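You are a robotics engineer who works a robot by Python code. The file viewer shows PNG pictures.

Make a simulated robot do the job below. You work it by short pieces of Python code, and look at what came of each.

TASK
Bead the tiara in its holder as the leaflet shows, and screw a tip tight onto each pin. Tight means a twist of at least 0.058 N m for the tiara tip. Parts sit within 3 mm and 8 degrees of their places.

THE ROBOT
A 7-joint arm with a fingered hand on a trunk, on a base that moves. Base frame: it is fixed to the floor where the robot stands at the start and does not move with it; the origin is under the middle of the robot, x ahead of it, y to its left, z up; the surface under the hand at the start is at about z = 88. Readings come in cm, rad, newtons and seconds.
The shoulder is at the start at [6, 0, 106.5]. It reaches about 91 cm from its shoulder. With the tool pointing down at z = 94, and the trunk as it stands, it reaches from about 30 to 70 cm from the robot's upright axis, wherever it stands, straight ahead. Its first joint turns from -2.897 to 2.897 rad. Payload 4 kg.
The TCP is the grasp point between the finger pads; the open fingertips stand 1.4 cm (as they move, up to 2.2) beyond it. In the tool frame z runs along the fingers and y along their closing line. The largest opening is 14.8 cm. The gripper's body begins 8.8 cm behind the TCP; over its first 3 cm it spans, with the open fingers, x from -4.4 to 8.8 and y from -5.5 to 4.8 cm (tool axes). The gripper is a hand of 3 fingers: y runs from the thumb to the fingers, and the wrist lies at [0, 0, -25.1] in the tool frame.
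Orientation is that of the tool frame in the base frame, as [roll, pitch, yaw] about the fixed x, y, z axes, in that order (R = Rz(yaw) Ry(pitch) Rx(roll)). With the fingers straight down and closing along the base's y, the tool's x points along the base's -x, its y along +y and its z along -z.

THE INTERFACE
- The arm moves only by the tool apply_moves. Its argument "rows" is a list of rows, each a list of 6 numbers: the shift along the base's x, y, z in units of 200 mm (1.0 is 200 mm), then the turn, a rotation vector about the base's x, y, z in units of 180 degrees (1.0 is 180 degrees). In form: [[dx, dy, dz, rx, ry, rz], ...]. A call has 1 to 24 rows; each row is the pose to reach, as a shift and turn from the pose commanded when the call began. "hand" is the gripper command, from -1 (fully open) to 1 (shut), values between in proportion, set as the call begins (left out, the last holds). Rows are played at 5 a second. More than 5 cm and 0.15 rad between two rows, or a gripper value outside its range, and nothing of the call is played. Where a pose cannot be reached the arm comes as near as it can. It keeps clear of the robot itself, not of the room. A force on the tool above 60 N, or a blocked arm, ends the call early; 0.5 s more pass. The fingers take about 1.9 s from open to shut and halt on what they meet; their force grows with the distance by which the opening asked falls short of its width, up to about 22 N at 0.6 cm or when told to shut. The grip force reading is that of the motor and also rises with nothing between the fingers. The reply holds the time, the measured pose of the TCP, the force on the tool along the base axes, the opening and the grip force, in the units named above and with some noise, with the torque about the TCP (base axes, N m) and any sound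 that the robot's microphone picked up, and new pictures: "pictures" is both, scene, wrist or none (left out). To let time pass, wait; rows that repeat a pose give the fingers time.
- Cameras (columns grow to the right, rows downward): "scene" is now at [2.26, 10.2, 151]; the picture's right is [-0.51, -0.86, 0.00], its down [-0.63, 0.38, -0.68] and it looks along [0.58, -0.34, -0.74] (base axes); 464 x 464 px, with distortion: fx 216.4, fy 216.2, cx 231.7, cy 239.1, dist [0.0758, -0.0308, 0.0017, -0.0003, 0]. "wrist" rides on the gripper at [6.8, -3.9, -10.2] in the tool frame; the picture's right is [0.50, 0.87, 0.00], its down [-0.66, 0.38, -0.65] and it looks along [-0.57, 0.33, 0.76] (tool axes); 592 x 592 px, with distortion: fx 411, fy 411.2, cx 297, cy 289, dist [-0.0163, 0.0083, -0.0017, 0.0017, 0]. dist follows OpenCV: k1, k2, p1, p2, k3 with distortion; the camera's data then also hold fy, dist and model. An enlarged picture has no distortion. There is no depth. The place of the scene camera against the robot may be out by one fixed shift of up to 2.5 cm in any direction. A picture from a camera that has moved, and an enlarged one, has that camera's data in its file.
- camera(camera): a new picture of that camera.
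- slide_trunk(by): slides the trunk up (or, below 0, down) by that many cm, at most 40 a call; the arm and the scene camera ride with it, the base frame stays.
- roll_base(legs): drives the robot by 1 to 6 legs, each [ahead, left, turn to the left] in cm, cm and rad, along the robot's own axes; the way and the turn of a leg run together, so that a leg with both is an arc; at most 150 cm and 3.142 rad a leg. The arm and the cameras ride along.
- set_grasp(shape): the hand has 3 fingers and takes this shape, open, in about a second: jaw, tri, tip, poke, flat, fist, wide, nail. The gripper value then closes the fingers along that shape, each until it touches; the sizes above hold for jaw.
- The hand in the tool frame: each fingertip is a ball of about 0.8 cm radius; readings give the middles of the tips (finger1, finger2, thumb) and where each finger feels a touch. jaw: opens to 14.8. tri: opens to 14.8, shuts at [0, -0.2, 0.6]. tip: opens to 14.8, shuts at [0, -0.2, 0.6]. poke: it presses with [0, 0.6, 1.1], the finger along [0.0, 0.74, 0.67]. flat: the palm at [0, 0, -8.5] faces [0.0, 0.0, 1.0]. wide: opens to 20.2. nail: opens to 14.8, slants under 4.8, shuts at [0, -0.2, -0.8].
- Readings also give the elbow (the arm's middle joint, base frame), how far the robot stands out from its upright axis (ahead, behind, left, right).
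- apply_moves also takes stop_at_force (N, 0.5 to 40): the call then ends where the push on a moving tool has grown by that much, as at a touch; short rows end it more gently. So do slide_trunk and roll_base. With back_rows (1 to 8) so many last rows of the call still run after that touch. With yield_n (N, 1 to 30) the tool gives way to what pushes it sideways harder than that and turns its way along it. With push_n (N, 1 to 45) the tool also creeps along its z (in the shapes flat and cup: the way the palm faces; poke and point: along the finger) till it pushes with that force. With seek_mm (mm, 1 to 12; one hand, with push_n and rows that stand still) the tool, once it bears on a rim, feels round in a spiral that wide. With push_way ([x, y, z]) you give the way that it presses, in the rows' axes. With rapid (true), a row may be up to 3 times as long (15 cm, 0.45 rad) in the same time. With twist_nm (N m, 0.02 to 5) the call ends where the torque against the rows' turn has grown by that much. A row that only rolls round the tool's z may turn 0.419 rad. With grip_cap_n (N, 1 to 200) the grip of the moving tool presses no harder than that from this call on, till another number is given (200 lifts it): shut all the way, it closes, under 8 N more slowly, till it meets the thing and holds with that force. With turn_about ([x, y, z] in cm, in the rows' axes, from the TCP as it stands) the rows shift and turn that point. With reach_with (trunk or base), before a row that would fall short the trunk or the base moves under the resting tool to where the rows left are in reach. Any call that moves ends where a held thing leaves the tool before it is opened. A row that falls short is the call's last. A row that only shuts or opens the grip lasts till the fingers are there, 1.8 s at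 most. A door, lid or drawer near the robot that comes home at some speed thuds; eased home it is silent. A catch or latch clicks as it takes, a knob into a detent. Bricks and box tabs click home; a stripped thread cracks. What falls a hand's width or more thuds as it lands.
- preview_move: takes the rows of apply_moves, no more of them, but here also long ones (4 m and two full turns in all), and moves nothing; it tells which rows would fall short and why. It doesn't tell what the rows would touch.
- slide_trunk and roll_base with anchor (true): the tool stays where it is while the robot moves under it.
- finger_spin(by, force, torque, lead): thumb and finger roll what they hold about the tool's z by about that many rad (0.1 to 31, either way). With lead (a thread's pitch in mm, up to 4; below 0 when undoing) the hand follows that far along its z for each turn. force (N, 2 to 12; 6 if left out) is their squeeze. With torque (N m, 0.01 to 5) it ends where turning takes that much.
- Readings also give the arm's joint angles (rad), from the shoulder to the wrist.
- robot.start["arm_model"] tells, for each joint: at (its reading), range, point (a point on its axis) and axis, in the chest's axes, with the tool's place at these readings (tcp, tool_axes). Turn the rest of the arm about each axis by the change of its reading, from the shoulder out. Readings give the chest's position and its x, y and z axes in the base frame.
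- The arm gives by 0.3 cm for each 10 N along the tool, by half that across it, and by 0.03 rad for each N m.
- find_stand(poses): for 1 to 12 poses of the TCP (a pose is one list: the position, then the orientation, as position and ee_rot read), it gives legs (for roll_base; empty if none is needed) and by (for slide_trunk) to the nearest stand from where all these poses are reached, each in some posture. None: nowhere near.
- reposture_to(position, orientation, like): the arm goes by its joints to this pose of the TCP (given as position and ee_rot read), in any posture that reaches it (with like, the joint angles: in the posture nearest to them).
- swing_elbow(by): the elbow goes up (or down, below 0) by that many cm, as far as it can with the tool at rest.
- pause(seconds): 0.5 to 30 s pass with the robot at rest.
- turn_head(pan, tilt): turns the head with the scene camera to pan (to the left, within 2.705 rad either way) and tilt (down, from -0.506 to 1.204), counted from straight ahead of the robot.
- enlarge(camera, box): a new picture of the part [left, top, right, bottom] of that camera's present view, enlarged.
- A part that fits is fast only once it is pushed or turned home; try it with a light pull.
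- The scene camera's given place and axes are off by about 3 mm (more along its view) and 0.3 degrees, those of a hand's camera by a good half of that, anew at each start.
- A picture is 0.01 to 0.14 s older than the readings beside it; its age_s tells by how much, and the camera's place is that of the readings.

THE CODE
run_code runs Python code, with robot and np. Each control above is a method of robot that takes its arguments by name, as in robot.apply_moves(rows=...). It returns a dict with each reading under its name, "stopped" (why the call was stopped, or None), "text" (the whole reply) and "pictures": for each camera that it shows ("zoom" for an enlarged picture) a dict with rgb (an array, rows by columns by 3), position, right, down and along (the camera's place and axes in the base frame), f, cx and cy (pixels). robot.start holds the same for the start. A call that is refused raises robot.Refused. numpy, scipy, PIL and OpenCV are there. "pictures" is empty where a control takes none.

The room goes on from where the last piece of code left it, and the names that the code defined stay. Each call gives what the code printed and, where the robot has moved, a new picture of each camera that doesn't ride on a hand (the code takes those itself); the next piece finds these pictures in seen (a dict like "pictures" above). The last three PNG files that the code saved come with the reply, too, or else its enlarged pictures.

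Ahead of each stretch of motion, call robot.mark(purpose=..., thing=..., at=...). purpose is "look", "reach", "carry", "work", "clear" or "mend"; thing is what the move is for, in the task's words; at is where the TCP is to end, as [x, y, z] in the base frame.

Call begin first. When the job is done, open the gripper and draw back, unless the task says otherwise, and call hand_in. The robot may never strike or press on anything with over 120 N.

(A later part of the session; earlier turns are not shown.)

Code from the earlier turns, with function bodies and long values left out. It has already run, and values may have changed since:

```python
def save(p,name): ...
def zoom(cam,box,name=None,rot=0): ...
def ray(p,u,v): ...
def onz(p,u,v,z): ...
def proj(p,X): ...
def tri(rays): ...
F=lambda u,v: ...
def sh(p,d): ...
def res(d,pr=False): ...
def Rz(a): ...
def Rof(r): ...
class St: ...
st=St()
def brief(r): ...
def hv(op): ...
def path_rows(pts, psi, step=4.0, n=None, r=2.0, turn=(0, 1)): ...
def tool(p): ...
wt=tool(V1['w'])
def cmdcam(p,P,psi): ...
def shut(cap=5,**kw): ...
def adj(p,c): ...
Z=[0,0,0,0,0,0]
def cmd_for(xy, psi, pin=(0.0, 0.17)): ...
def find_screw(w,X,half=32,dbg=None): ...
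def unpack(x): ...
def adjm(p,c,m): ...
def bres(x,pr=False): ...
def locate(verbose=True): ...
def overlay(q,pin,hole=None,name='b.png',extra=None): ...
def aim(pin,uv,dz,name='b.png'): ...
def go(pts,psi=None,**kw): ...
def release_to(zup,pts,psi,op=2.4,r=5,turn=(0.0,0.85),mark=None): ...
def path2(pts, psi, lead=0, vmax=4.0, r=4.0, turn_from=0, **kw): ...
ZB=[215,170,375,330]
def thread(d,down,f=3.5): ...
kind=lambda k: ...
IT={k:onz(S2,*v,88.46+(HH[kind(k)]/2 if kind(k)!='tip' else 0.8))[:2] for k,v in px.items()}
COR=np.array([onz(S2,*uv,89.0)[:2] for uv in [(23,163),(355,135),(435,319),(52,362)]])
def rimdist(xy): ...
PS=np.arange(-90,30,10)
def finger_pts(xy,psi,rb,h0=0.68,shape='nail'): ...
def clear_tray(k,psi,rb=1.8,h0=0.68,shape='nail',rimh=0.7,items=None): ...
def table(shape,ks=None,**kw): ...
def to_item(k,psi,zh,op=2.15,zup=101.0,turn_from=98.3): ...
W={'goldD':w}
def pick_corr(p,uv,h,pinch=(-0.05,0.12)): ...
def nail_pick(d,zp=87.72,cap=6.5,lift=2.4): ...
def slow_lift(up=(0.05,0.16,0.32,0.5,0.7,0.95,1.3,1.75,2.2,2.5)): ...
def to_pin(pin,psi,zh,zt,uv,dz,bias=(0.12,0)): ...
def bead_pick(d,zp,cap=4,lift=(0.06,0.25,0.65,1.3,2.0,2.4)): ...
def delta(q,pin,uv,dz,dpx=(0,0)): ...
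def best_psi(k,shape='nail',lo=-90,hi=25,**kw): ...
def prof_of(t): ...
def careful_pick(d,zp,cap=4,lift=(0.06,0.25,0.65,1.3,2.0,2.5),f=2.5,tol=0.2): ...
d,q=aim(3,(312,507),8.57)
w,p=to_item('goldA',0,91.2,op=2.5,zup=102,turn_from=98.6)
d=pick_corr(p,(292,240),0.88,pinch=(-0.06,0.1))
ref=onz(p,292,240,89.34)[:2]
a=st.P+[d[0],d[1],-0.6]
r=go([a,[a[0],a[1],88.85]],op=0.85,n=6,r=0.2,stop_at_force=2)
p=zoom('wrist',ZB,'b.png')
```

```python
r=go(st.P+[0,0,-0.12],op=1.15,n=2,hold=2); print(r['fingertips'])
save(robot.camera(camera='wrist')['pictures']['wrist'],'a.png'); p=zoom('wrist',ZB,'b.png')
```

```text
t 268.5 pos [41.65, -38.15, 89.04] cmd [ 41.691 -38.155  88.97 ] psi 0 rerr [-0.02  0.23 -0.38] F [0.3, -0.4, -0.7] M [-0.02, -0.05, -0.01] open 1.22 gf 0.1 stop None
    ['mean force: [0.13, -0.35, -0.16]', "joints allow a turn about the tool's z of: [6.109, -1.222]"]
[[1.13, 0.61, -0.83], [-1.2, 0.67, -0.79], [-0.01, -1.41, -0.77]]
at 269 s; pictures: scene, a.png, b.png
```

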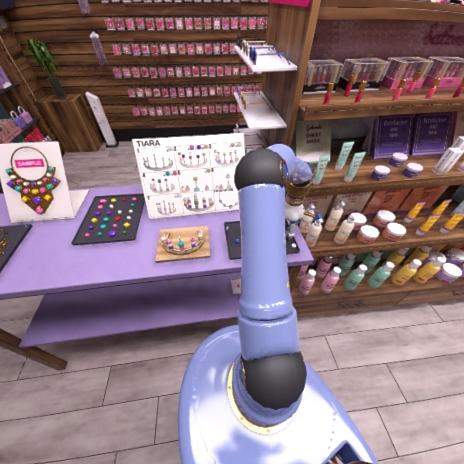

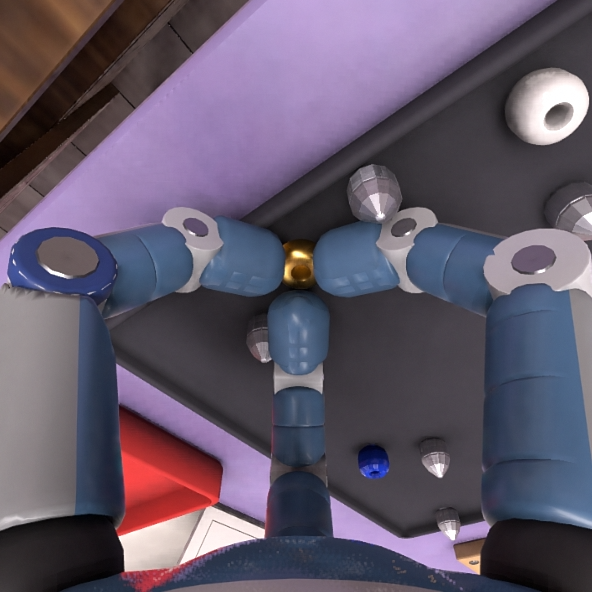

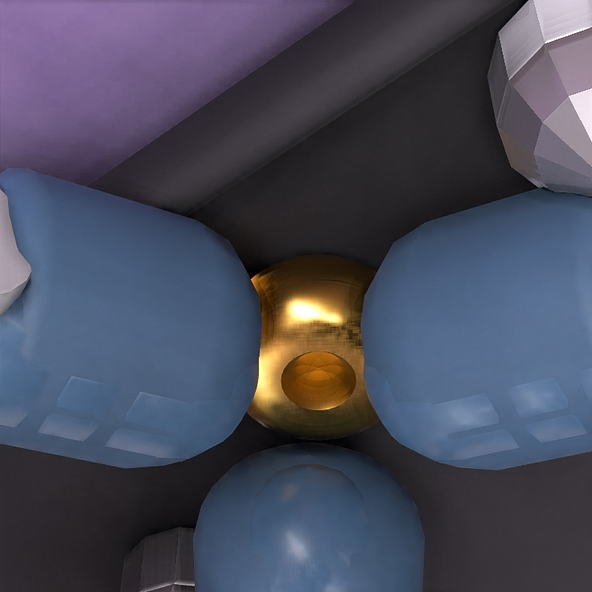

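```python
robot.mark(purpose='work',thing='gold bead',at=[41.8,-35.0,88.8])
r=go([st.P+[0.0,0.5,-0.12],st.P+[0.12,3.15,-0.17]],n=8,r=0.2); print(r['fingertips'])
save(robot.camera(camera='wrist')['pictures']['wrist'],'a.png'); p=zoom('wrist',ZB,'b.png')
```

```text
t 270.5 pos [41.82, -35.1, 88.81] cmd [ 41.811 -35.005  88.8  ] psi 0 rerr [-0.09  0.23 -0.38] F [-0.5, -0.4, 0.7] M [0.0, -0.02, 0.0] open 1.22 gf 0.1 stop None
    ["joints allow a turn about the tool's z of: [6.109, -1.396]"]
[[1.13, 0.61, -0.83], [-1.2, 0.67, -0.79], [-0.01, -1.41, -0.77]]
at 271 s; pictures: scene, a.png, b.png
```

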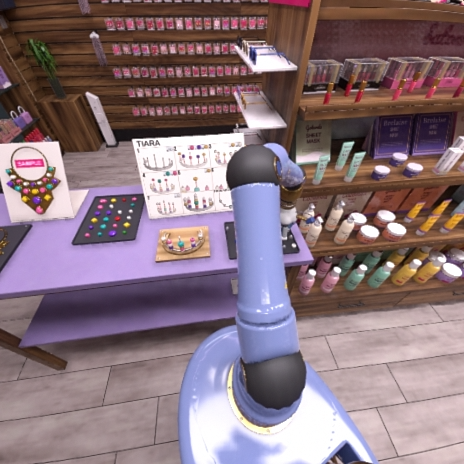

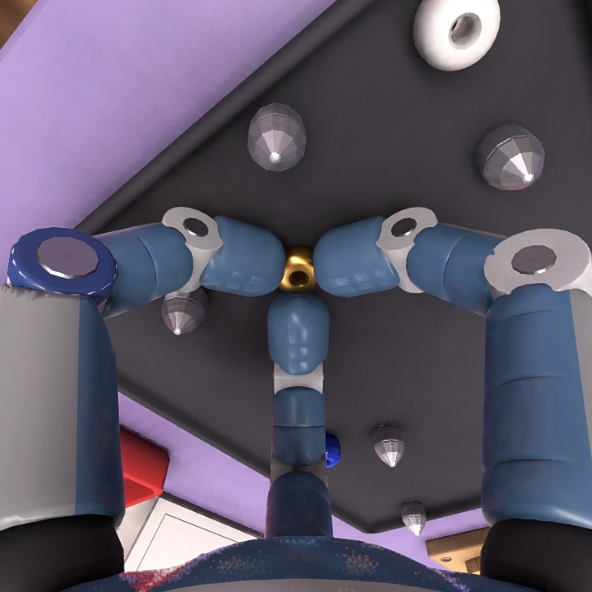

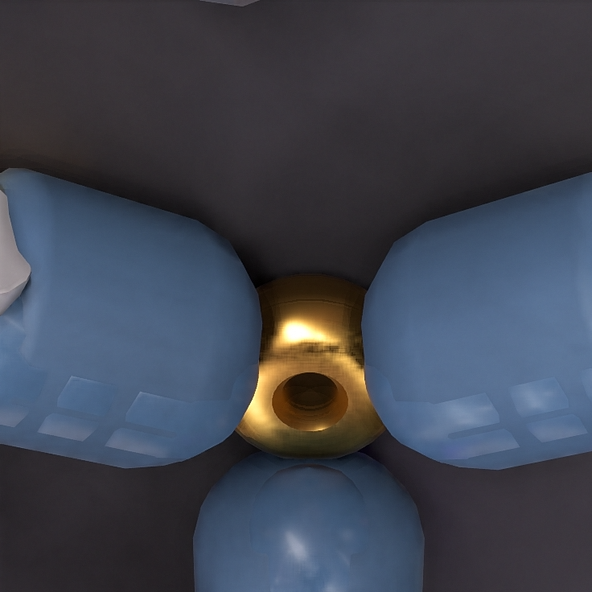

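```python
robot.mark(purpose='reach',thing='gold bead',at=[41.8,-35.0,88.1])
r=go([st.P[0],st.P[1],87.75],op=2.15,n=5,hold=1); print(r['fingertips'])
r=robot.apply_moves(rows=[Z]*5,hand=1.0,grip_cap_n=6.5); brief(r); print(r['fingertips'])
zoom('wrist',ZB,'a.png')
if r['grasp_force']>5 and r['opening']>1.3 and r['force'][2]>7:
    robot.mark(purpose='carry',thing='gold bead',at=[52.55,0.55,95.0])
    r=slow_lift()
p=zoom('wrist',ZB,'b.png')
```

```text
t 272.2 pos [41.68, -35.01, 88.29] cmd [ 41.811 -35.005  87.75 ] psi 0 rerr [-0.15 -0.06 -0.38] F [-0.3, 0.6, 13.2] M [-0.05, -0.02, -0.01] open 2.19 gf 0.1 stop None
    ['touch: [[1.44, 0.9, -0.04], [-1.57, 0.98, -0.06], [0.0, -1.7, -0.14]]', "joints allow a turn about the tool's z of: [6.109, -1.396]"]
[[1.63, 0.88, -0.9], [-1.66, 1.01, -0.87], [-0.05, -1.82, -0.99]]
t 273.3 pos [41.76, -34.91, 88.19] cmd [ 41.811 -35.005  87.75 ] psi 0 rerr [-0.09  0.   -0.38] F [-1.5, 0.8, 9.8] M [-0.03, -0.02, -0.01] open 1.7 gf 6.5 stop None
    ['mean force: [-0.54, 0.31, 11.93]', 'touch: [[0.9, 0.48, -0.58], [-0.89, 0.51, -0.61], [0.07, -1.08, -0.59]]', "joints allow a turn about the tool's z of: [6.109, -1.396]"]
[[1.26, 0.69, -1.01], [-1.11, 0.7, -1.08], [0.02, -1.35, -1.05]]
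t 275.7 pos [41.77, -34.95, 90.27] cmd [ 41.811 -35.005  90.25 ] psi 0 rerr [ 0.02  0.23 -0.44] F [0.8, -0.6, -0.7] M [0.02, -0.02, 0.0] open 1.55 gf 6.6 stop None
    ['touch: [[0.69, 0.34, -0.76], [-0.82, 0.42, -0.73], [0.03, -0.91, -0.71]]', "joints allow a turn about the tool's z of: [6.109, -1.396]"]
[[1.26, 0.69, -1.01], [-1.33, 0.71, -0.83], [-0.03, -1.42, -0.88]]
at 276 s; pictures: scene, a.png, b.png
```

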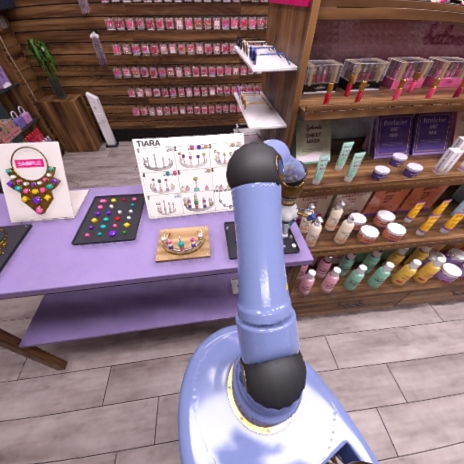

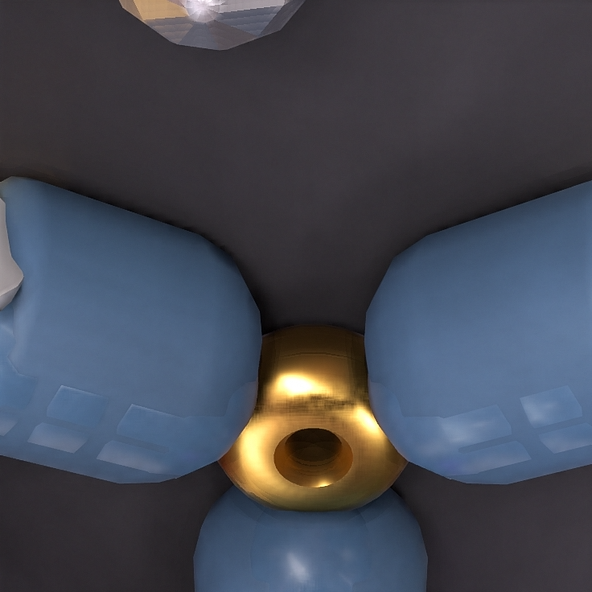

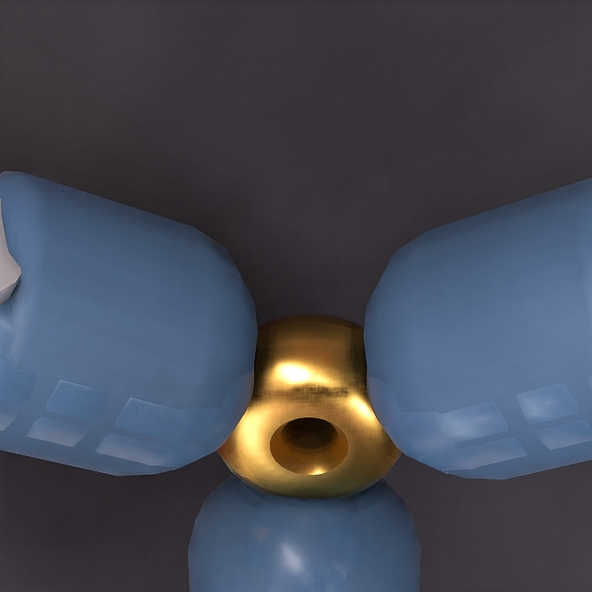

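```python
del IT['goldA']
d,q=to_pin(3,-44,98.5,100.3,(309,446),9.24,bias=(0.14,-0.05))
```

```text
t 279.8 pos [52.39, 0.76, 98.67] cmd [52.45   0.519 98.5  ] psi -44 rerr [ 0.35  0.06 -0.04] F [-0.1, 0.8, 0.1] M [0.03, 0.0, -0.02] open 1.41 gf 6.4 stop None
    ['touch: [[0.73, 0.35, -0.46], [-0.82, 0.33, -0.38], [-0.1, -0.89, -0.26]]', "joints allow a turn about the tool's z of: [4.712, -2.094]"]
screws ['sBL', 'sFR', 'sFL'] corr [ 0.014  0.075 -0.052] [ 0.018 -0.049 -0.03 ] res [ 0.1  1.   0.5 -0.4 -0.5 -0.3]
cam [ 44.824   2.535 108.888] hole [52.588  0.626 99.648] to pin top [-0.02  -0.086 -1.783]
at 280 s; pictures: scene, a.png, b.png
```

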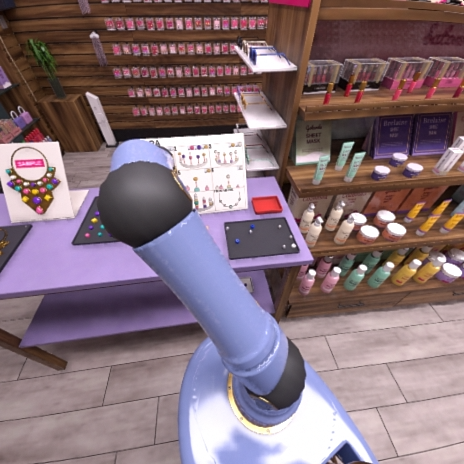

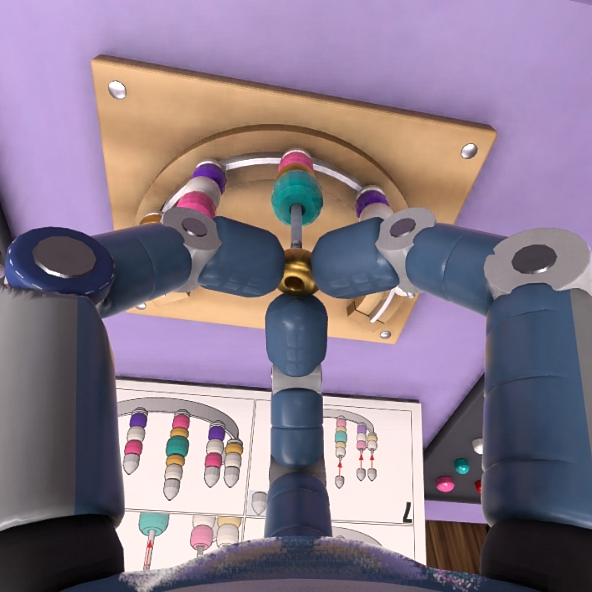

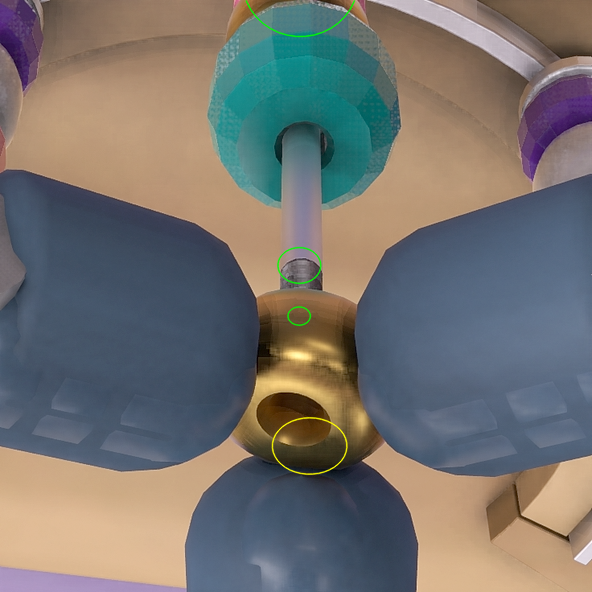

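```python
d=delta(q,3,(316,418),9.5,(2,2))
r=thread(d,3.7,f=4)
d,q=aim(3,(307,418),9.5)
```

```text
delta [ 0.066 -0.147 -1.523]
t 282.2 pos [52.29, 0.52, 95.2] cmd [52.29  0.52 95.2 ] psi -44 rerr [ 0.14  0.19 -0.61] F [0.2, -0.3, 0.2] M [0.02, 0.02, 0.0] open 1.37 gf 5.3 stop stopped in row 8: the force on the tool changed by as much as was asked; the commanded pose now lies on the row's line, as far along as the tool got
    ['touch: [[0.68, 0.51, -0.16], [-0.66, 0.46, -0.27], [-0.15, -0.85, -0.32]]', "joints allow a turn about the tool's z of: [4.712, -2.094]", "stopped in row 8: the force on the tool changed by as much as was asked; the commanded pose now lies on the row's line, as far along as the tool got"]
screws ['sBR', 'sBL', 'sFR', 'sFL'] corr [0.016 0.054 0.072] [-0.02  -0.031 -0.034] res [-0.   0.8 -0.4 -0.1  0.3 -0.5 -0.   0.1]
cam [ 44.806   2.394 105.402] hole [52.52   0.436 95.902] to pin top [0.049 0.104 1.963]
at 282 s; pictures: scene, a.png, b.png
```

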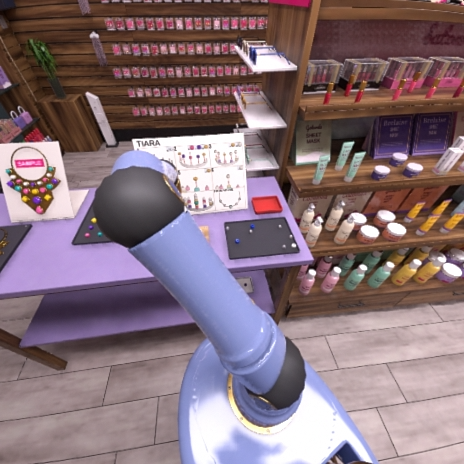

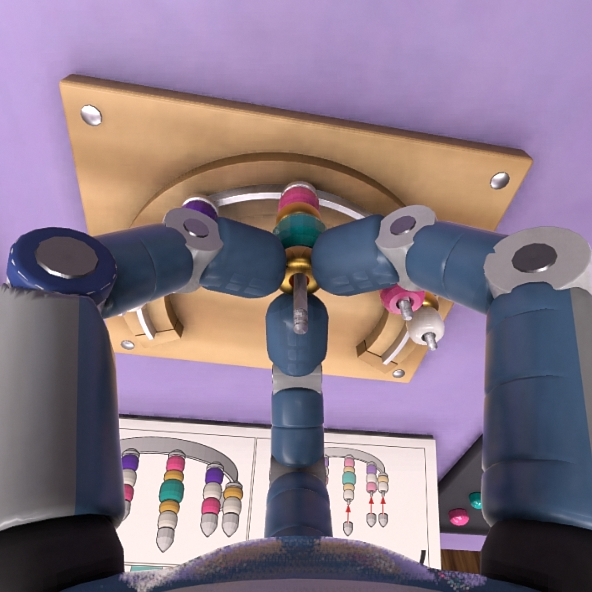

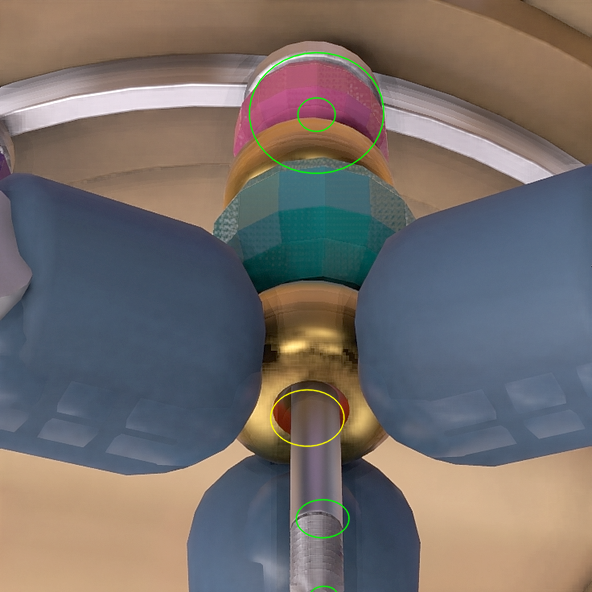

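```python
# rim lines from the wrist pictures, in the same frame as the items
def foot(w,uv,ref,refxy): return onz(w,*uv,88.46)[:2]-ref+refxy
w=W['goldA']; ref=onz(w,293,233,89.34)[:2]
print('right rim foot vs centre line',[rimdist(foot(w,uv,ref,[41.68,-38.0])).min() for uv in [(270,189),(400,100),(520,14)]])
w=W['whiteC']; ref=onz(w,298,249,89.88)[:2]
print('front rim foot',[rimdist(foot(w,uv,ref,[38.72,-33.75])).min() for uv in [(130,163),(230,72)]])
w=W['pinkA']; ref=onz(w,297,250,89.76)[:2]; IT['tipA']=onz(w,365,315,90.26)[:2]-ref+[52.55,-21.8]; IT['tipB']=onz(w,142,141,90.26)[:2]-ref+[52.55,-21.8]
print('left rim foot',[rimdist(foot(w,uv,ref,[52.55,-21.8])).min() for uv in [(470,175),(560,60)]])
for k in IT: print(k,IT[k],rimdist(IT[k]).round(2))
def min_h0(k,psi,rb,shape='tip',m=0.03):
    for h in np.arange(0.68,2.0,0.04):
        if clear_tray(k,psi,rb=rb,h0=h,shape=shape,rimh=0.8)[0]>m: return h+(0.17 if shape=='tip' else 0)
    return 9
for k in ['whiteE','tipA','tipB','tipC','tipD','tipE']:
    print(k,*['%5.2f'%min_h0(k,s,1.55) for s in PS])
print(PS)
```

```text
right rim foot vs centre line [np.float64(0.6808018790101933), np.float64(0.7628790043420512), np.float64(0.7341009653023647)]
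front rim foot [np.float64(0.4407938429285531), np.float64(0.40856347377385843)]
left rim foot [np.float64(0.08802242439644478), np.float64(0.10779143144524563)]
tipA [ 55.041 -19.233] [ 3.74 24.65 15.09  0.99]
blueA [ 50.833 -28.298] [ 3.96 14.66 14.7  10.98]
tipB [ 48.773 -26.04 ] [ 6.75 15.91 11.93  9.74]
tipC [ 44.996 -37.559] [ 5.59  3.84 12.89 21.81]
tipD [ 38.52  -37.498] [11.55  1.31  6.89 24.35]
blueB [ 47.056 -18.802] [11.23 21.86  7.56  3.8 ]
tipE [ 35.984 -32.611] [15.83  4.78  2.66 20.89]
whiteE [ 34.658 -35.41 ] [15.93  1.68  2.52 23.99]
whiteE  1.45  1.37  1.53  1.61  1.61  1.61  1.61  1.61  1.61  1.61  1.61  1.57
tipA  1.57  1.57  1.57  1.61  1.61  1.61  1.61  1.61  1.61  1.61  1.61  1.61
tipB  1.29  1.41  1.37  1.09  0.85  0.85  0.85  0.85  0.85  0.85  0.85  0.85
tipC  0.85  0.85  0.85  0.85  0.85  0.85  0.85  0.85  0.85  0.85  0.85  0.85
tipD  1.61  1.61  1.61  1.61  1.61  1.61  1.61  1.61  1.61  1.61  1.61  1.61
tipE  0.89  0.85  0.85  0.85  0.85  1.33  1.49  1.49  1.29  1.05  1.05  1.01
[-90 -80 -70 -60 -50 -40 -30 -20 -10   0  10  20]
at 282 s; pictures: none, as the robot has not moved
```

```python
def clear_at(k,xy,psi,rb,hc,shape='tip',items=None):
    old=IT[k]; IT[k]=np.array(xy,float)
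    c=clear_tray(k,psi,rb=rb,h0=hc-(0.17 if shape=='tip' else 0),shape=shape,rimh=0.8,items=items); IT[k]=old; return c
def plan_drag(k,hc,rb0=1.5,rb1=1.75,items=None,psis=range(-100,21,10),want=0.15,top=6):
    out=[]; x0=IT[k].copy()
    for p0 in psis:
        c0=clear_at(k,x0,p0,rb0,hc,items=items)[0]
        if c0<0: continue
        for s in (1.0,1.5,2.0,2.5,3,3.5,4,4.5):
            found=False
            for a in range(0,360,15):
                x1=x0+s*np.array([np.cos(np.radians(a)),np.sin(np.radians(a))])
                if rimdist(x1).min()<2.2: continue
                for dp in (0,-15,15,-30,30):
                    c1=clear_at(k,x1,p0+dp,rb1,0.85,items=items)[0]
                    if c1<want: continue
                    cp=min(clear_at(k,x0+t*(x1-x0),p0+t*dp,rb0,hc,items=items)[0] for t in np.linspace(0,1,7))
                    body=min([np.linalg.norm(x0+t*(x1-x0)-IT[j]) for j in (items or IT) if j!=k for t in np.linspace(0,1,7)])-1.6
                    if cp>0 and body>0.3: out.append((s,round(min(c1,cp),2),p0,dp,a,round(c1,2),round(cp,2))); found=True
            if found and s>1.0: break
    out.sort(key=lambda o:(o[0]-3*o[1])); return out[:top]
for hc in (1.4,1.5): print(hc,*plan_drag('whiteE',hc),sep='\n')
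```

```text
1.4
1.5
(3.5, np.float64(0.0), -100, 30, 15, np.float64(0.49), np.float64(0.0))
(3.5, np.float64(0.0), 20, 30, 15, np.float64(0.49), np.float64(0.0))
at 282 s; pictures: none, as the robot has not moved
```

```python
nr=np.array([0.399,0.917])
COR[1]+=0.25*nr; COR[2]+=0.25*nr; COR[0]+=0.3*nr; COR[3]+=0.3*nr
for hc in (1.55,1.62): print(hc,*plan_drag('whiteE',hc,rb0=1.35,psis=range(-110,1,10)),sep='\n')
```

```text
1.55
(3.5, np.float64(0.02), -90, 15, 15, np.float64(0.33), np.float64(0.02))
(4, np.float64(0.01), -70, 15, 0, np.float64(0.16), np.float64(0.01))
(4.5, np.float64(0.01), -80, -15, 15, np.float64(0.24), np.float64(0.01))
1.62
(3, np.float64(0.07), -100, 30, 15, np.float64(0.18), np.float64(0.07))
(3.5, np.float64(0.06), -90, 15, 15, np.float64(0.33), np.float64(0.06))
(3.5, np.float64(0.04), -110, 30, 15, np.float64(0.17), np.float64(0.04))
(4, np.float64(0.08), -70, 15, 0, np.float64(0.16), np.float64(0.08))
(4, np.float64(0.05), -60, 0, 0, np.float64(0.31), np.float64(0.05))
(4, np.float64(0.04), -50, -15, 0, np.float64(0.38), np.float64(0.04))
at 282 s; pictures: none, as the robot has not moved
```

```python
for nm,ang,uvs,sg in [('f1',30,[(411,213),(508,263)],1),('thumb',270,[(209,231),(88,258)],-1)]:
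    e=np.array([np.cos(np.radians(ang)),np.sin(np.radians(ang)),0]); n=sg*np.array([e[1],-e[0],0])
    for uv in uvs:
        o,dd=ray(wt,*uv); t=(0.85-o@n)/(dd@n); X=o+t*dd; print(nm,round(X@e,2),round(X[2],2))
x0=IT['whiteE']
path=[x0+[t,0] for t in np.linspace(0,2.2,8)]+[x0+[2.2,0]+t*np.array([0.9,0.43]) for t in np.linspace(0,1.9,6)]
for psi in (-60,-66):
    print(psi,[(round(c[0],2),c[1]) for c in [clear_at('whiteE',x,psi,1.35,1.6) for x in path]], clear_at('whiteE',path[-1],psi,1.8,0.85),path[-1])
```

```text
f1 3.78 -1.27
f1 5.02 -4.14
thumb 3.0 -1.48
thumb 5.02 -3.98
-60 [(np.float64(0.03), 'rim'), (np.float64(0.05), 'rim'), (np.float64(0.09), 'rim'), (np.float64(0.14), 'tipE'), (np.float64(0.09), 'tipE'), (np.float64(0.11), 'tipE'), (np.float64(0.19), 'tipE'), (np.float64(0.2), 'tipD'), (np.float64(0.2), 'tipD'), (np.float64(0.28), 'tipD'), (np.float64(0.44), 'tipD'), (np.float64(0.65), 'tipD'), (np.float64(0.88), 'tipD'), (np.float64(1.11), 'tipD')] (np.float64(0.9073293452853172), 'rim') [ 38.568 -34.593]
-66 [(np.float64(0.04), 'rim'), (np.float64(0.08), 'rim'), (np.float64(0.13), 'rim'), (np.float64(0.11), 'tipE'), (np.float64(0.1), 'tipE'), (np.float64(0.16), 'tipE'), (np.float64(0.2), 'tipD'), (np.float64(0.11), 'tipD'), (np.float64(0.11), 'tipD'), (np.float64(0.18), 'tipD'), (np.float64(0.32), 'tipD'), (np.float64(0.52), 'tipD'), (np.float64(0.76), 'tipD'), (np.float64(1.02), 'tipD')] (np.float64(0.8513138468387138), 'tipD') [ 38.568 -34.593]
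at 282 s; pictures: none, as the robot has not moved
```

```python
robot.mark(purpose='clear',thing='gold bead',at=[52.5,0.4,101.5])
r=path2([[st.P[0],st.P[1],101.5]],st.psi,lead=1,op=2.4)
r=robot.set_grasp(shape='tip')
xy=IT['whiteE']; robot.mark(purpose='reach',thing='white bead',at=[float(xy[0]),float(xy[1]),90.55])
r=path2([[47,-12,102.5],[xy[0],xy[1],98.5],[xy[0],xy[1],92.7]],-60,r=3.5,op=2.4)
ZB=[215,150,375,310]
w=robot.camera(camera='wrist')['pictures']['wrist']; save(w,'a.png'); p=zoom('wrist',ZB,'b.png'); W['whiteE']=w
ps=zoom('scene',[155,212,215,272],'c.png')
```

```text
t 284.2 pos [52.4, 0.48, 101.4] cmd [ 52.516   0.372 101.5  ] psi -44 rerr [ 0.18  0.14 -0.61] F [0.0, 0.3, -0.4] M [-0.01, 0.01, 0.01] open 2.23 gf 0.0 stop None
    ["joints allow a turn about the tool's z of: [4.712, -2.094]"]
t 289.0 pos [34.59, -35.32, 92.82] cmd [ 34.658 -35.41   92.7  ] psi -60 rerr [ 0.01  0.44 -0.42] F [0.4, 0.7, -0.5] M [0.0, 0.04, -0.01] open 2.29 gf 0.1 stop None
    ["joints allow a turn about the tool's z of: [5.236, -2.443]"]
at 289 s; pictures: scene, a.png, b.png, c.png
```

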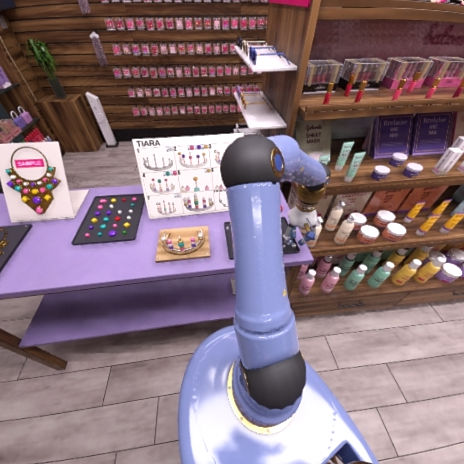

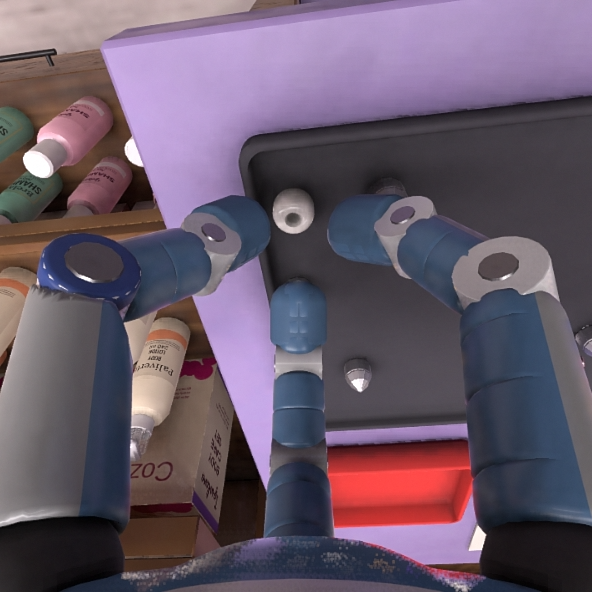

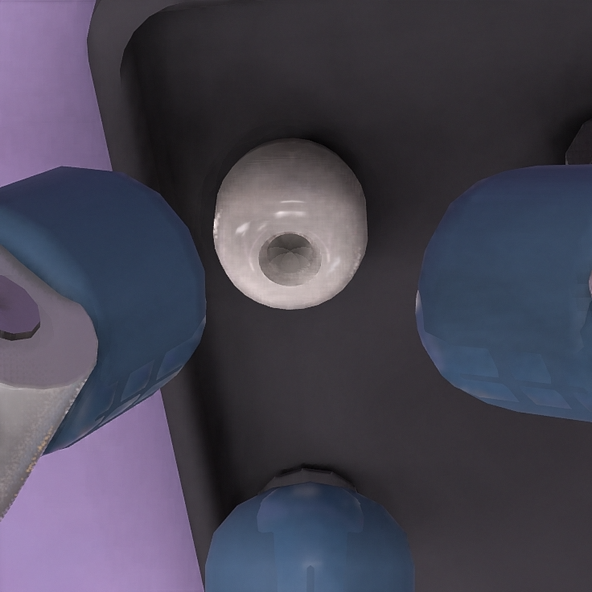

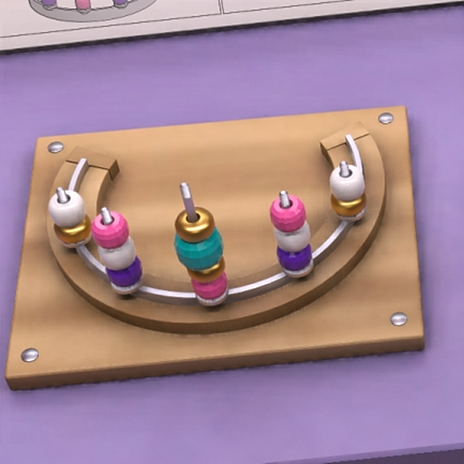

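```python
d=pick_corr(p,(290,260),1.42,pinch=(-0.06,0.1))
a=st.P+[d[0],d[1],-0.8]
r=go([a,[a[0],a[1],90.5]],op=1.3,n=6,r=0.2,stop_at_force=2); print(r['fingertips'],st.P)
save(robot.camera(camera='wrist')['pictures']['wrist'],'a.png'); p=zoom('wrist',ZB,'b.png')
```

```text
bead in tool [-0.177 -0.028  2.945] shift [-0.052 -0.165  0.   ] base [ 34.724 -35.601  89.88 ]
t 290.9 pos [34.52, -35.4, 90.76] cmd [ 34.52 -35.4   90.76] psi -60 rerr [ 0.01  0.44 -0.42] F [0.9, 0.1, 0.8] M [0.01, 0.02, -0.02] open 1.32 gf 0.1 stop stopped in row 6: the force on the tool changed by as much as was asked; the commanded pose now lies on the row's line, as far along as the tool got
    ['touch: [-, -, [-0.4, -1.6, 1.52]]', "joints allow a turn about the tool's z of: [5.236, -2.443]", "stopped in row 6: the force on the tool changed by as much as was asked; the commanded pose now lies on the row's line, as far along as the tool got"]
[[1.21, 0.73, 0.66], [-1.28, 0.74, 0.64], [-0.08, -1.49, 0.53]] [ 34.605 -35.575  90.76 ]
at 291 s; pictures: scene, a.png, b.png
```

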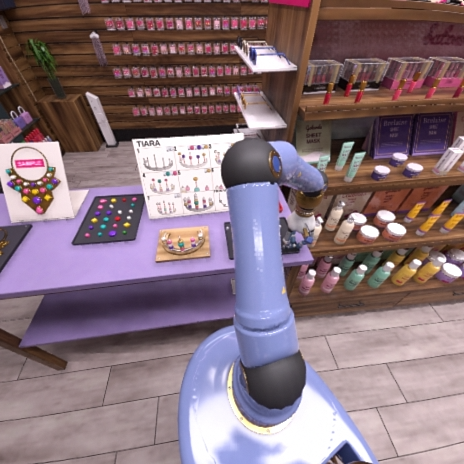

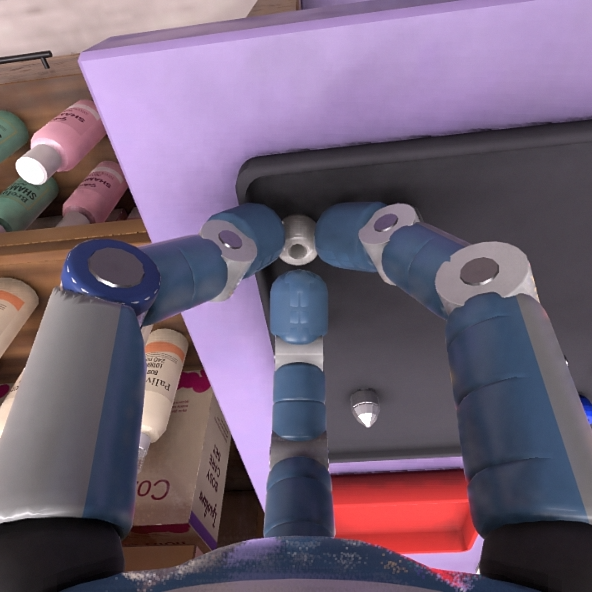

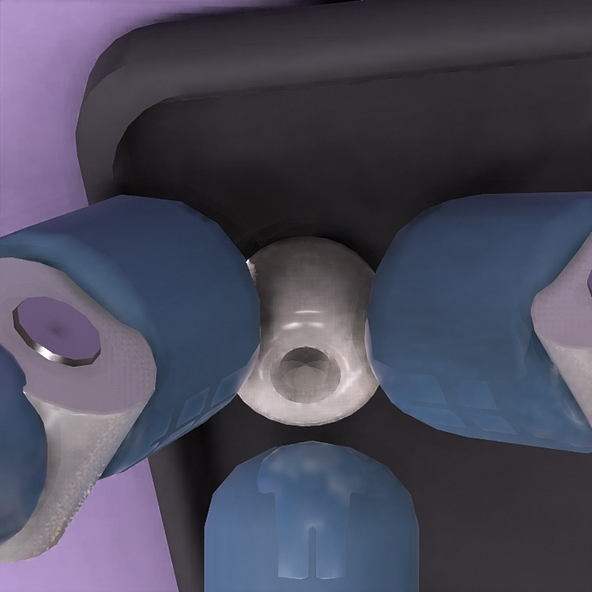

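```python
robot.mark(purpose='work',thing='white bead',at=[38.5,-34.75,90.5])
x0=st.P.copy()
r=go([x0+[1.6,-0.12,-0.12],x0+[3.9,0.8,-0.25]],op=1.0,grip_cap_n=1.5,n=12,r=0.8); print(r['fingertips'],st.P)
save(robot.camera(camera='wrist')['pictures']['wrist'],'a.png'); p=zoom('wrist',ZB,'b.png')
```

```text
t 293.6 pos [38.4, -34.68, 90.62] cmd [ 38.505 -34.775  90.51 ] psi -60 rerr [-0.11  0.31 -0.25] F [-0.4, 0.5, 3.0] M [-0.01, -0.02, -0.02] open 1.08 gf 1.7 stop None
    ['touch: [[0.6, 0.3, 1.04], [-0.57, 0.24, 0.97], [0.01, -0.7, 1.0]]', "joints allow a turn about the tool's z of: [5.236, -2.443]"]
[[0.99, 0.57, 0.44], [-0.99, 0.6, 0.43], [0.04, -1.23, 0.45]] [ 38.505 -34.775  90.51 ]
at 294 s; pictures: scene, a.png, b.png
```

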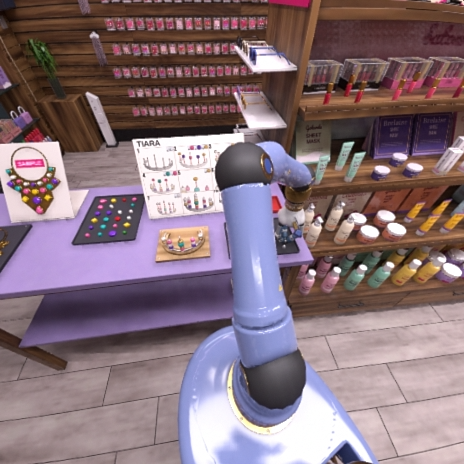

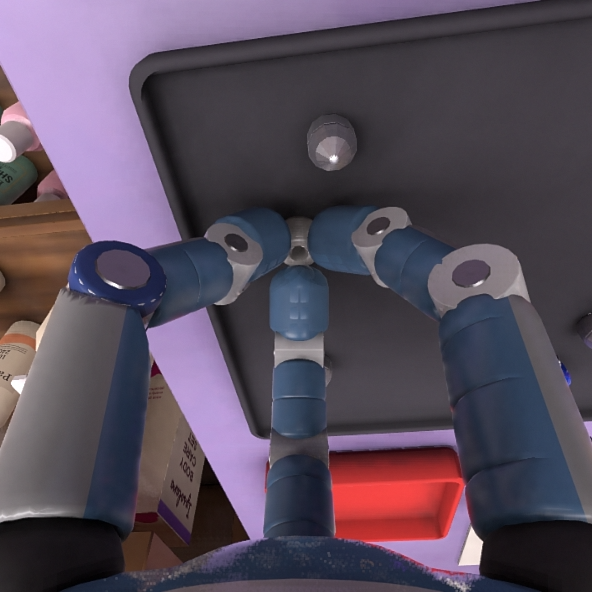

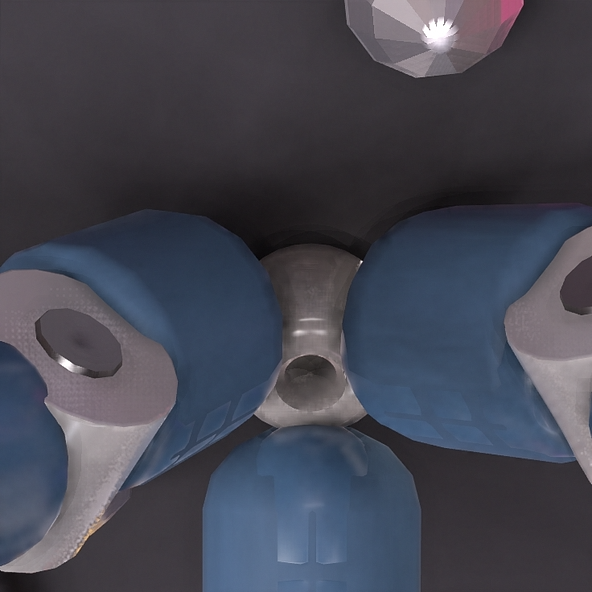

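```python
robot.mark(purpose='reach',thing='white bead',at=[38.5,-34.78,89.85])
r=go([st.P[0],st.P[1],89.8],op=2.1,n=4); print(r['fingertips'])
save(robot.camera(camera='wrist')['pictures']['wrist'],'a.png')
r=robot.apply_moves(rows=[Z]*4,hand=1.0,grip_cap_n=4); brief(r); print(r['fingertips'])
zoom('wrist',ZB,'c.png')
robot.mark(purpose='carry',thing='white bead',at=[52.55,0.55,97.2])
if r['grasp_force']>2.5 and r['opening']>1.1: r=slow_lift((0.06,0.25,0.65,1.3,2.0,2.5))
p=zoom('wrist',ZB,'b.png')
```

```text
t 294.9 pos [38.44, -34.73, 89.73] cmd [ 38.505 -34.775  89.8  ] psi -60 rerr [-0.06  0.34 -0.42] F [0.5, -0.7, 2.3] M [0.01, -0.05, -0.01] open 2.32 gf 0.0 stop None
    ['touch: [[1.29, 0.98, 1.41], [-1.31, 0.94, 1.46], [-0.13, -1.92, 1.35]]', "joints allow a turn about the tool's z of: [5.236, -2.443]"]
[[1.34, 0.76, 0.52], [-1.53, 0.89, 0.52], [-0.04, -1.87, 0.52]]
t 296.0 pos [38.51, -34.8, 89.91] cmd [ 38.505 -34.775  89.8  ] psi -60 rerr [-0.16  0.28 -0.42] F [-0.8, 0.1, 5.5] M [-0.02, 0.05, 0.03] open 1.21 gf 3.9 stop None
    ['mean force: [-0.2, 0.04, 4.97]', 'touch: [[0.68, 0.39, 0.68], [-0.76, 0.34, 0.68], [0.04, -1.19, 0.98]]', "joints allow a turn about the tool's z of: [5.236, -2.443]"]
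[[1.19, 0.7, 0.61], [-1.2, 0.76, 0.59], [-0.04, -1.38, 0.61]]
t 297.5 pos [38.55, -34.71, 92.19] cmd [ 38.505 -34.775  92.3  ] psi -60 rerr [-0.1   0.18 -0.42] F [0.2, -0.2, 0.5] M [-0.01, 0.0, 0.01] open 1.22 gf 4.0 stop None
    ['touch: [[0.8, 0.41, 0.61], [-0.68, 0.44, 0.62], [-0.03, -0.76, 0.64]]', "joints allow a turn about the tool's z of: [5.236, -2.443]"]
[[1.19, 0.7, 0.61], [-1.2, 0.76, 0.59], [-0.04, -1.38, 0.61]]
at 298 s; pictures: scene, a.png, c.png, b.png
```

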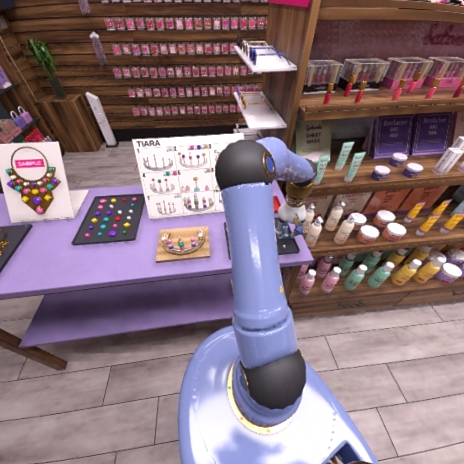

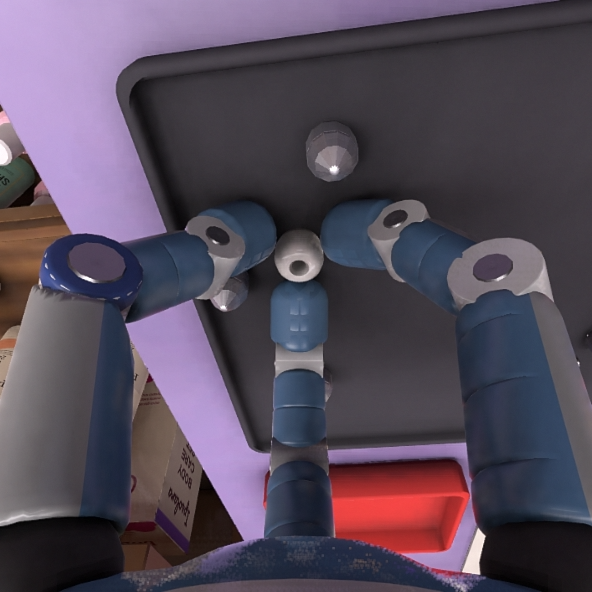

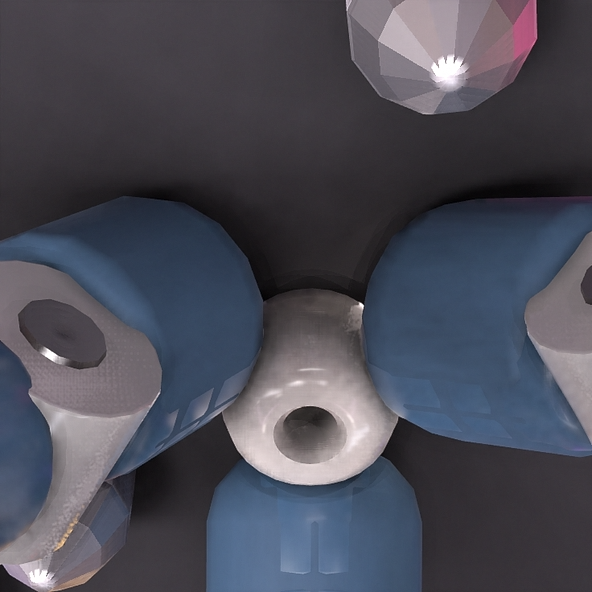

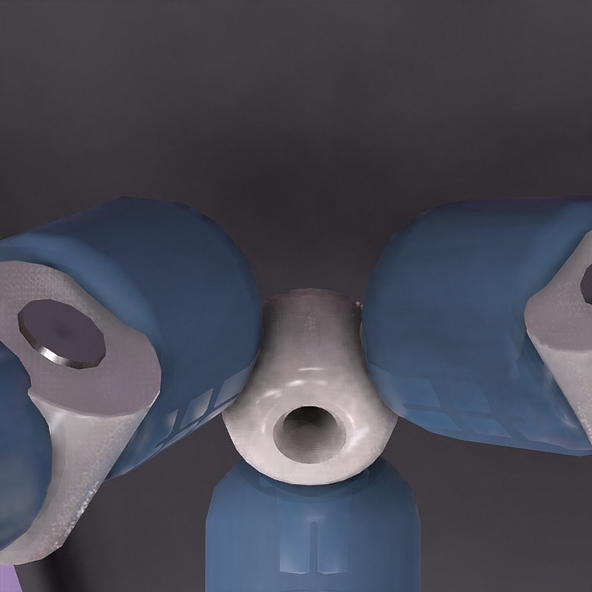

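```python
print(onz(tool(p),309,435,0.05),onz(tool(p),302,432,0.17))
del IT['whiteE']
d,q=to_pin(3,-56,100.0,101.8,(309,435),10.27,bias=(0.15,-0.08))
```

```text
[-0.055  0.112  0.05 ] [-0.137  0.091  0.17 ]
t 301.6 pos [52.51, 0.58, 99.92] cmd [ 52.521   0.5   100.   ] psi -56 rerr [ 0.13  0.12 -0.3 ] F [0.3, 0.0, -0.5] M [0.02, 0.0, -0.01] open 1.15 gf 4.2 stop None
    ['touch: [[0.71, 0.28, 0.54], [-0.74, 0.39, 0.64], [0.01, -0.78, 0.68]]', "joints allow a turn about the tool's z of: [4.363, -2.269]"]
screws ['sFR', 'sFL'] corr [ 0.014 -0.028 -0.116] [-0.002  0.002  0.001] res [ 0.1 -0.  -0.2 -0. ]
cam [ 45.444   4.072 110.174] hole [52.601  0.561 99.904] to pin top [-0.032 -0.021 -2.039]
at 302 s; pictures: scene, a.png, b.png
```

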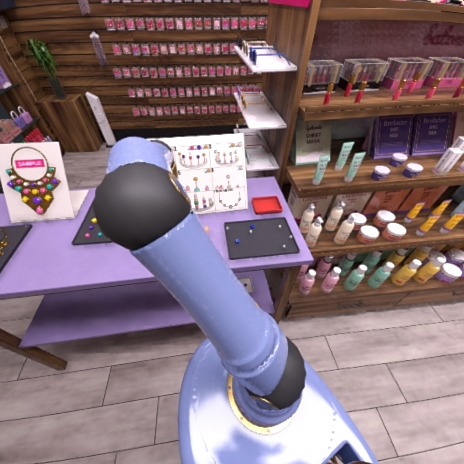

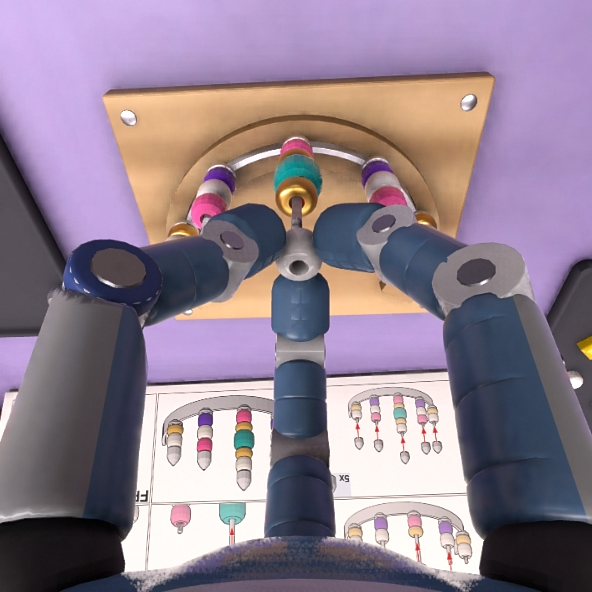

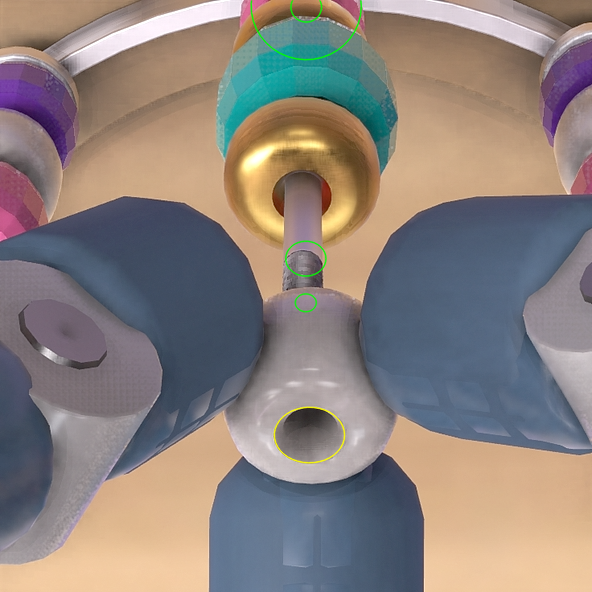

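```python
d=delta(q,3,(310,434),10.28,(-3,0))
r=thread(d,2.72)
d,q=aim(3,(310,434),10.28)
```

```text
delta [-0.046 -0.056 -2.029]
t 303.2 pos [52.46, 0.59, 97.23] cmd [52.475  0.444 97.28 ] psi -56 rerr [ 0.13  0.12 -0.3 ] F [-0.9, -0.2, 0.0] M [0.0, 0.02, 0.03] open 1.18 gf 3.8 stop None
    ['touch: [[0.69, 0.34, 0.6], [-0.59, 0.44, 0.52], [0.03, -0.77, 0.62]]', "joints allow a turn about the tool's z of: [4.363, -2.269]"]
screws ['sBR', 'sBL', 'sFR', 'sFL'] corr [0.07  0.109 0.016] [-0.032 -0.071  0.027] res [ 0.1  1.2  0.   0.5  0.6 -0.6 -0.6 -0.5]
cam [ 45.44    4.009 107.496] hole [52.589  0.518 97.216] to pin top [-0.021  0.023  0.649]
at 303 s; pictures: scene, a.png, b.png
```

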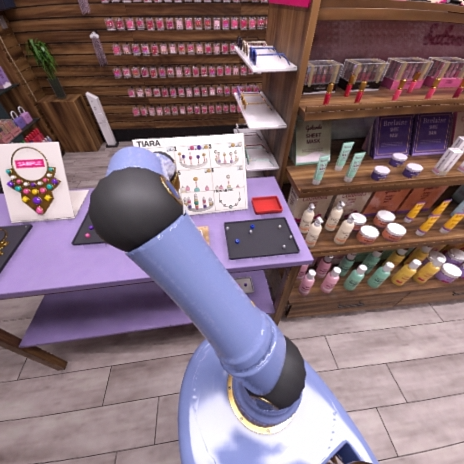

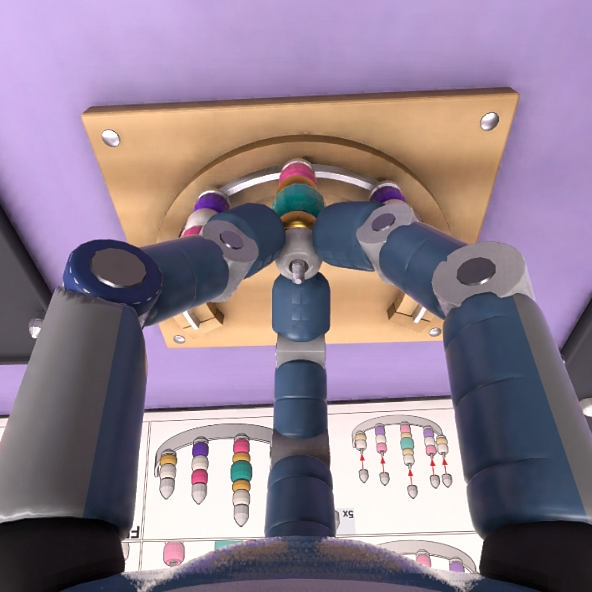

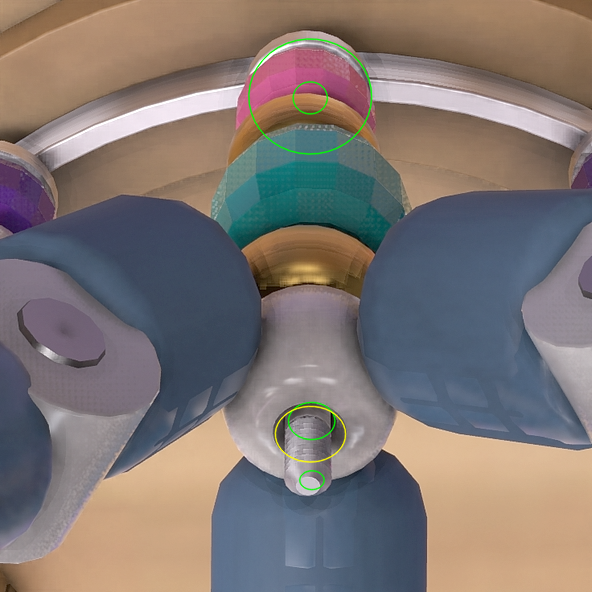

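```python
print([(s,round(clear_at('tipC',IT['tipC'],s,1.8,0.85)[0],2)) for s in range(-80,-29,10)])
w,p=to_item('tipC',-56,92.6,op=2.15,zup=103.0,turn_from=100)
W['tipC']=w
```

```text
[(-80, np.float64(1.33)), (-70, np.float64(1.03)), (-60, np.float64(0.78)), (-50, np.float64(0.6)), (-40, np.float64(0.48)), (-30, np.float64(0.41))]
t 308.4 pos [45.05, -37.49, 92.51] cmd [ 44.996 -37.559  92.6  ] psi -56 rerr [ 0.19  0.02 -0.3 ] F [-0.7, 0.4, -0.3] M [0.03, 0.03, 0.01] open 1.97 gf 0.1 stop None
    ["joints allow a turn about the tool's z of: [5.061, -2.269]"]
at 308 s; pictures: scene, a.png, b.png
```

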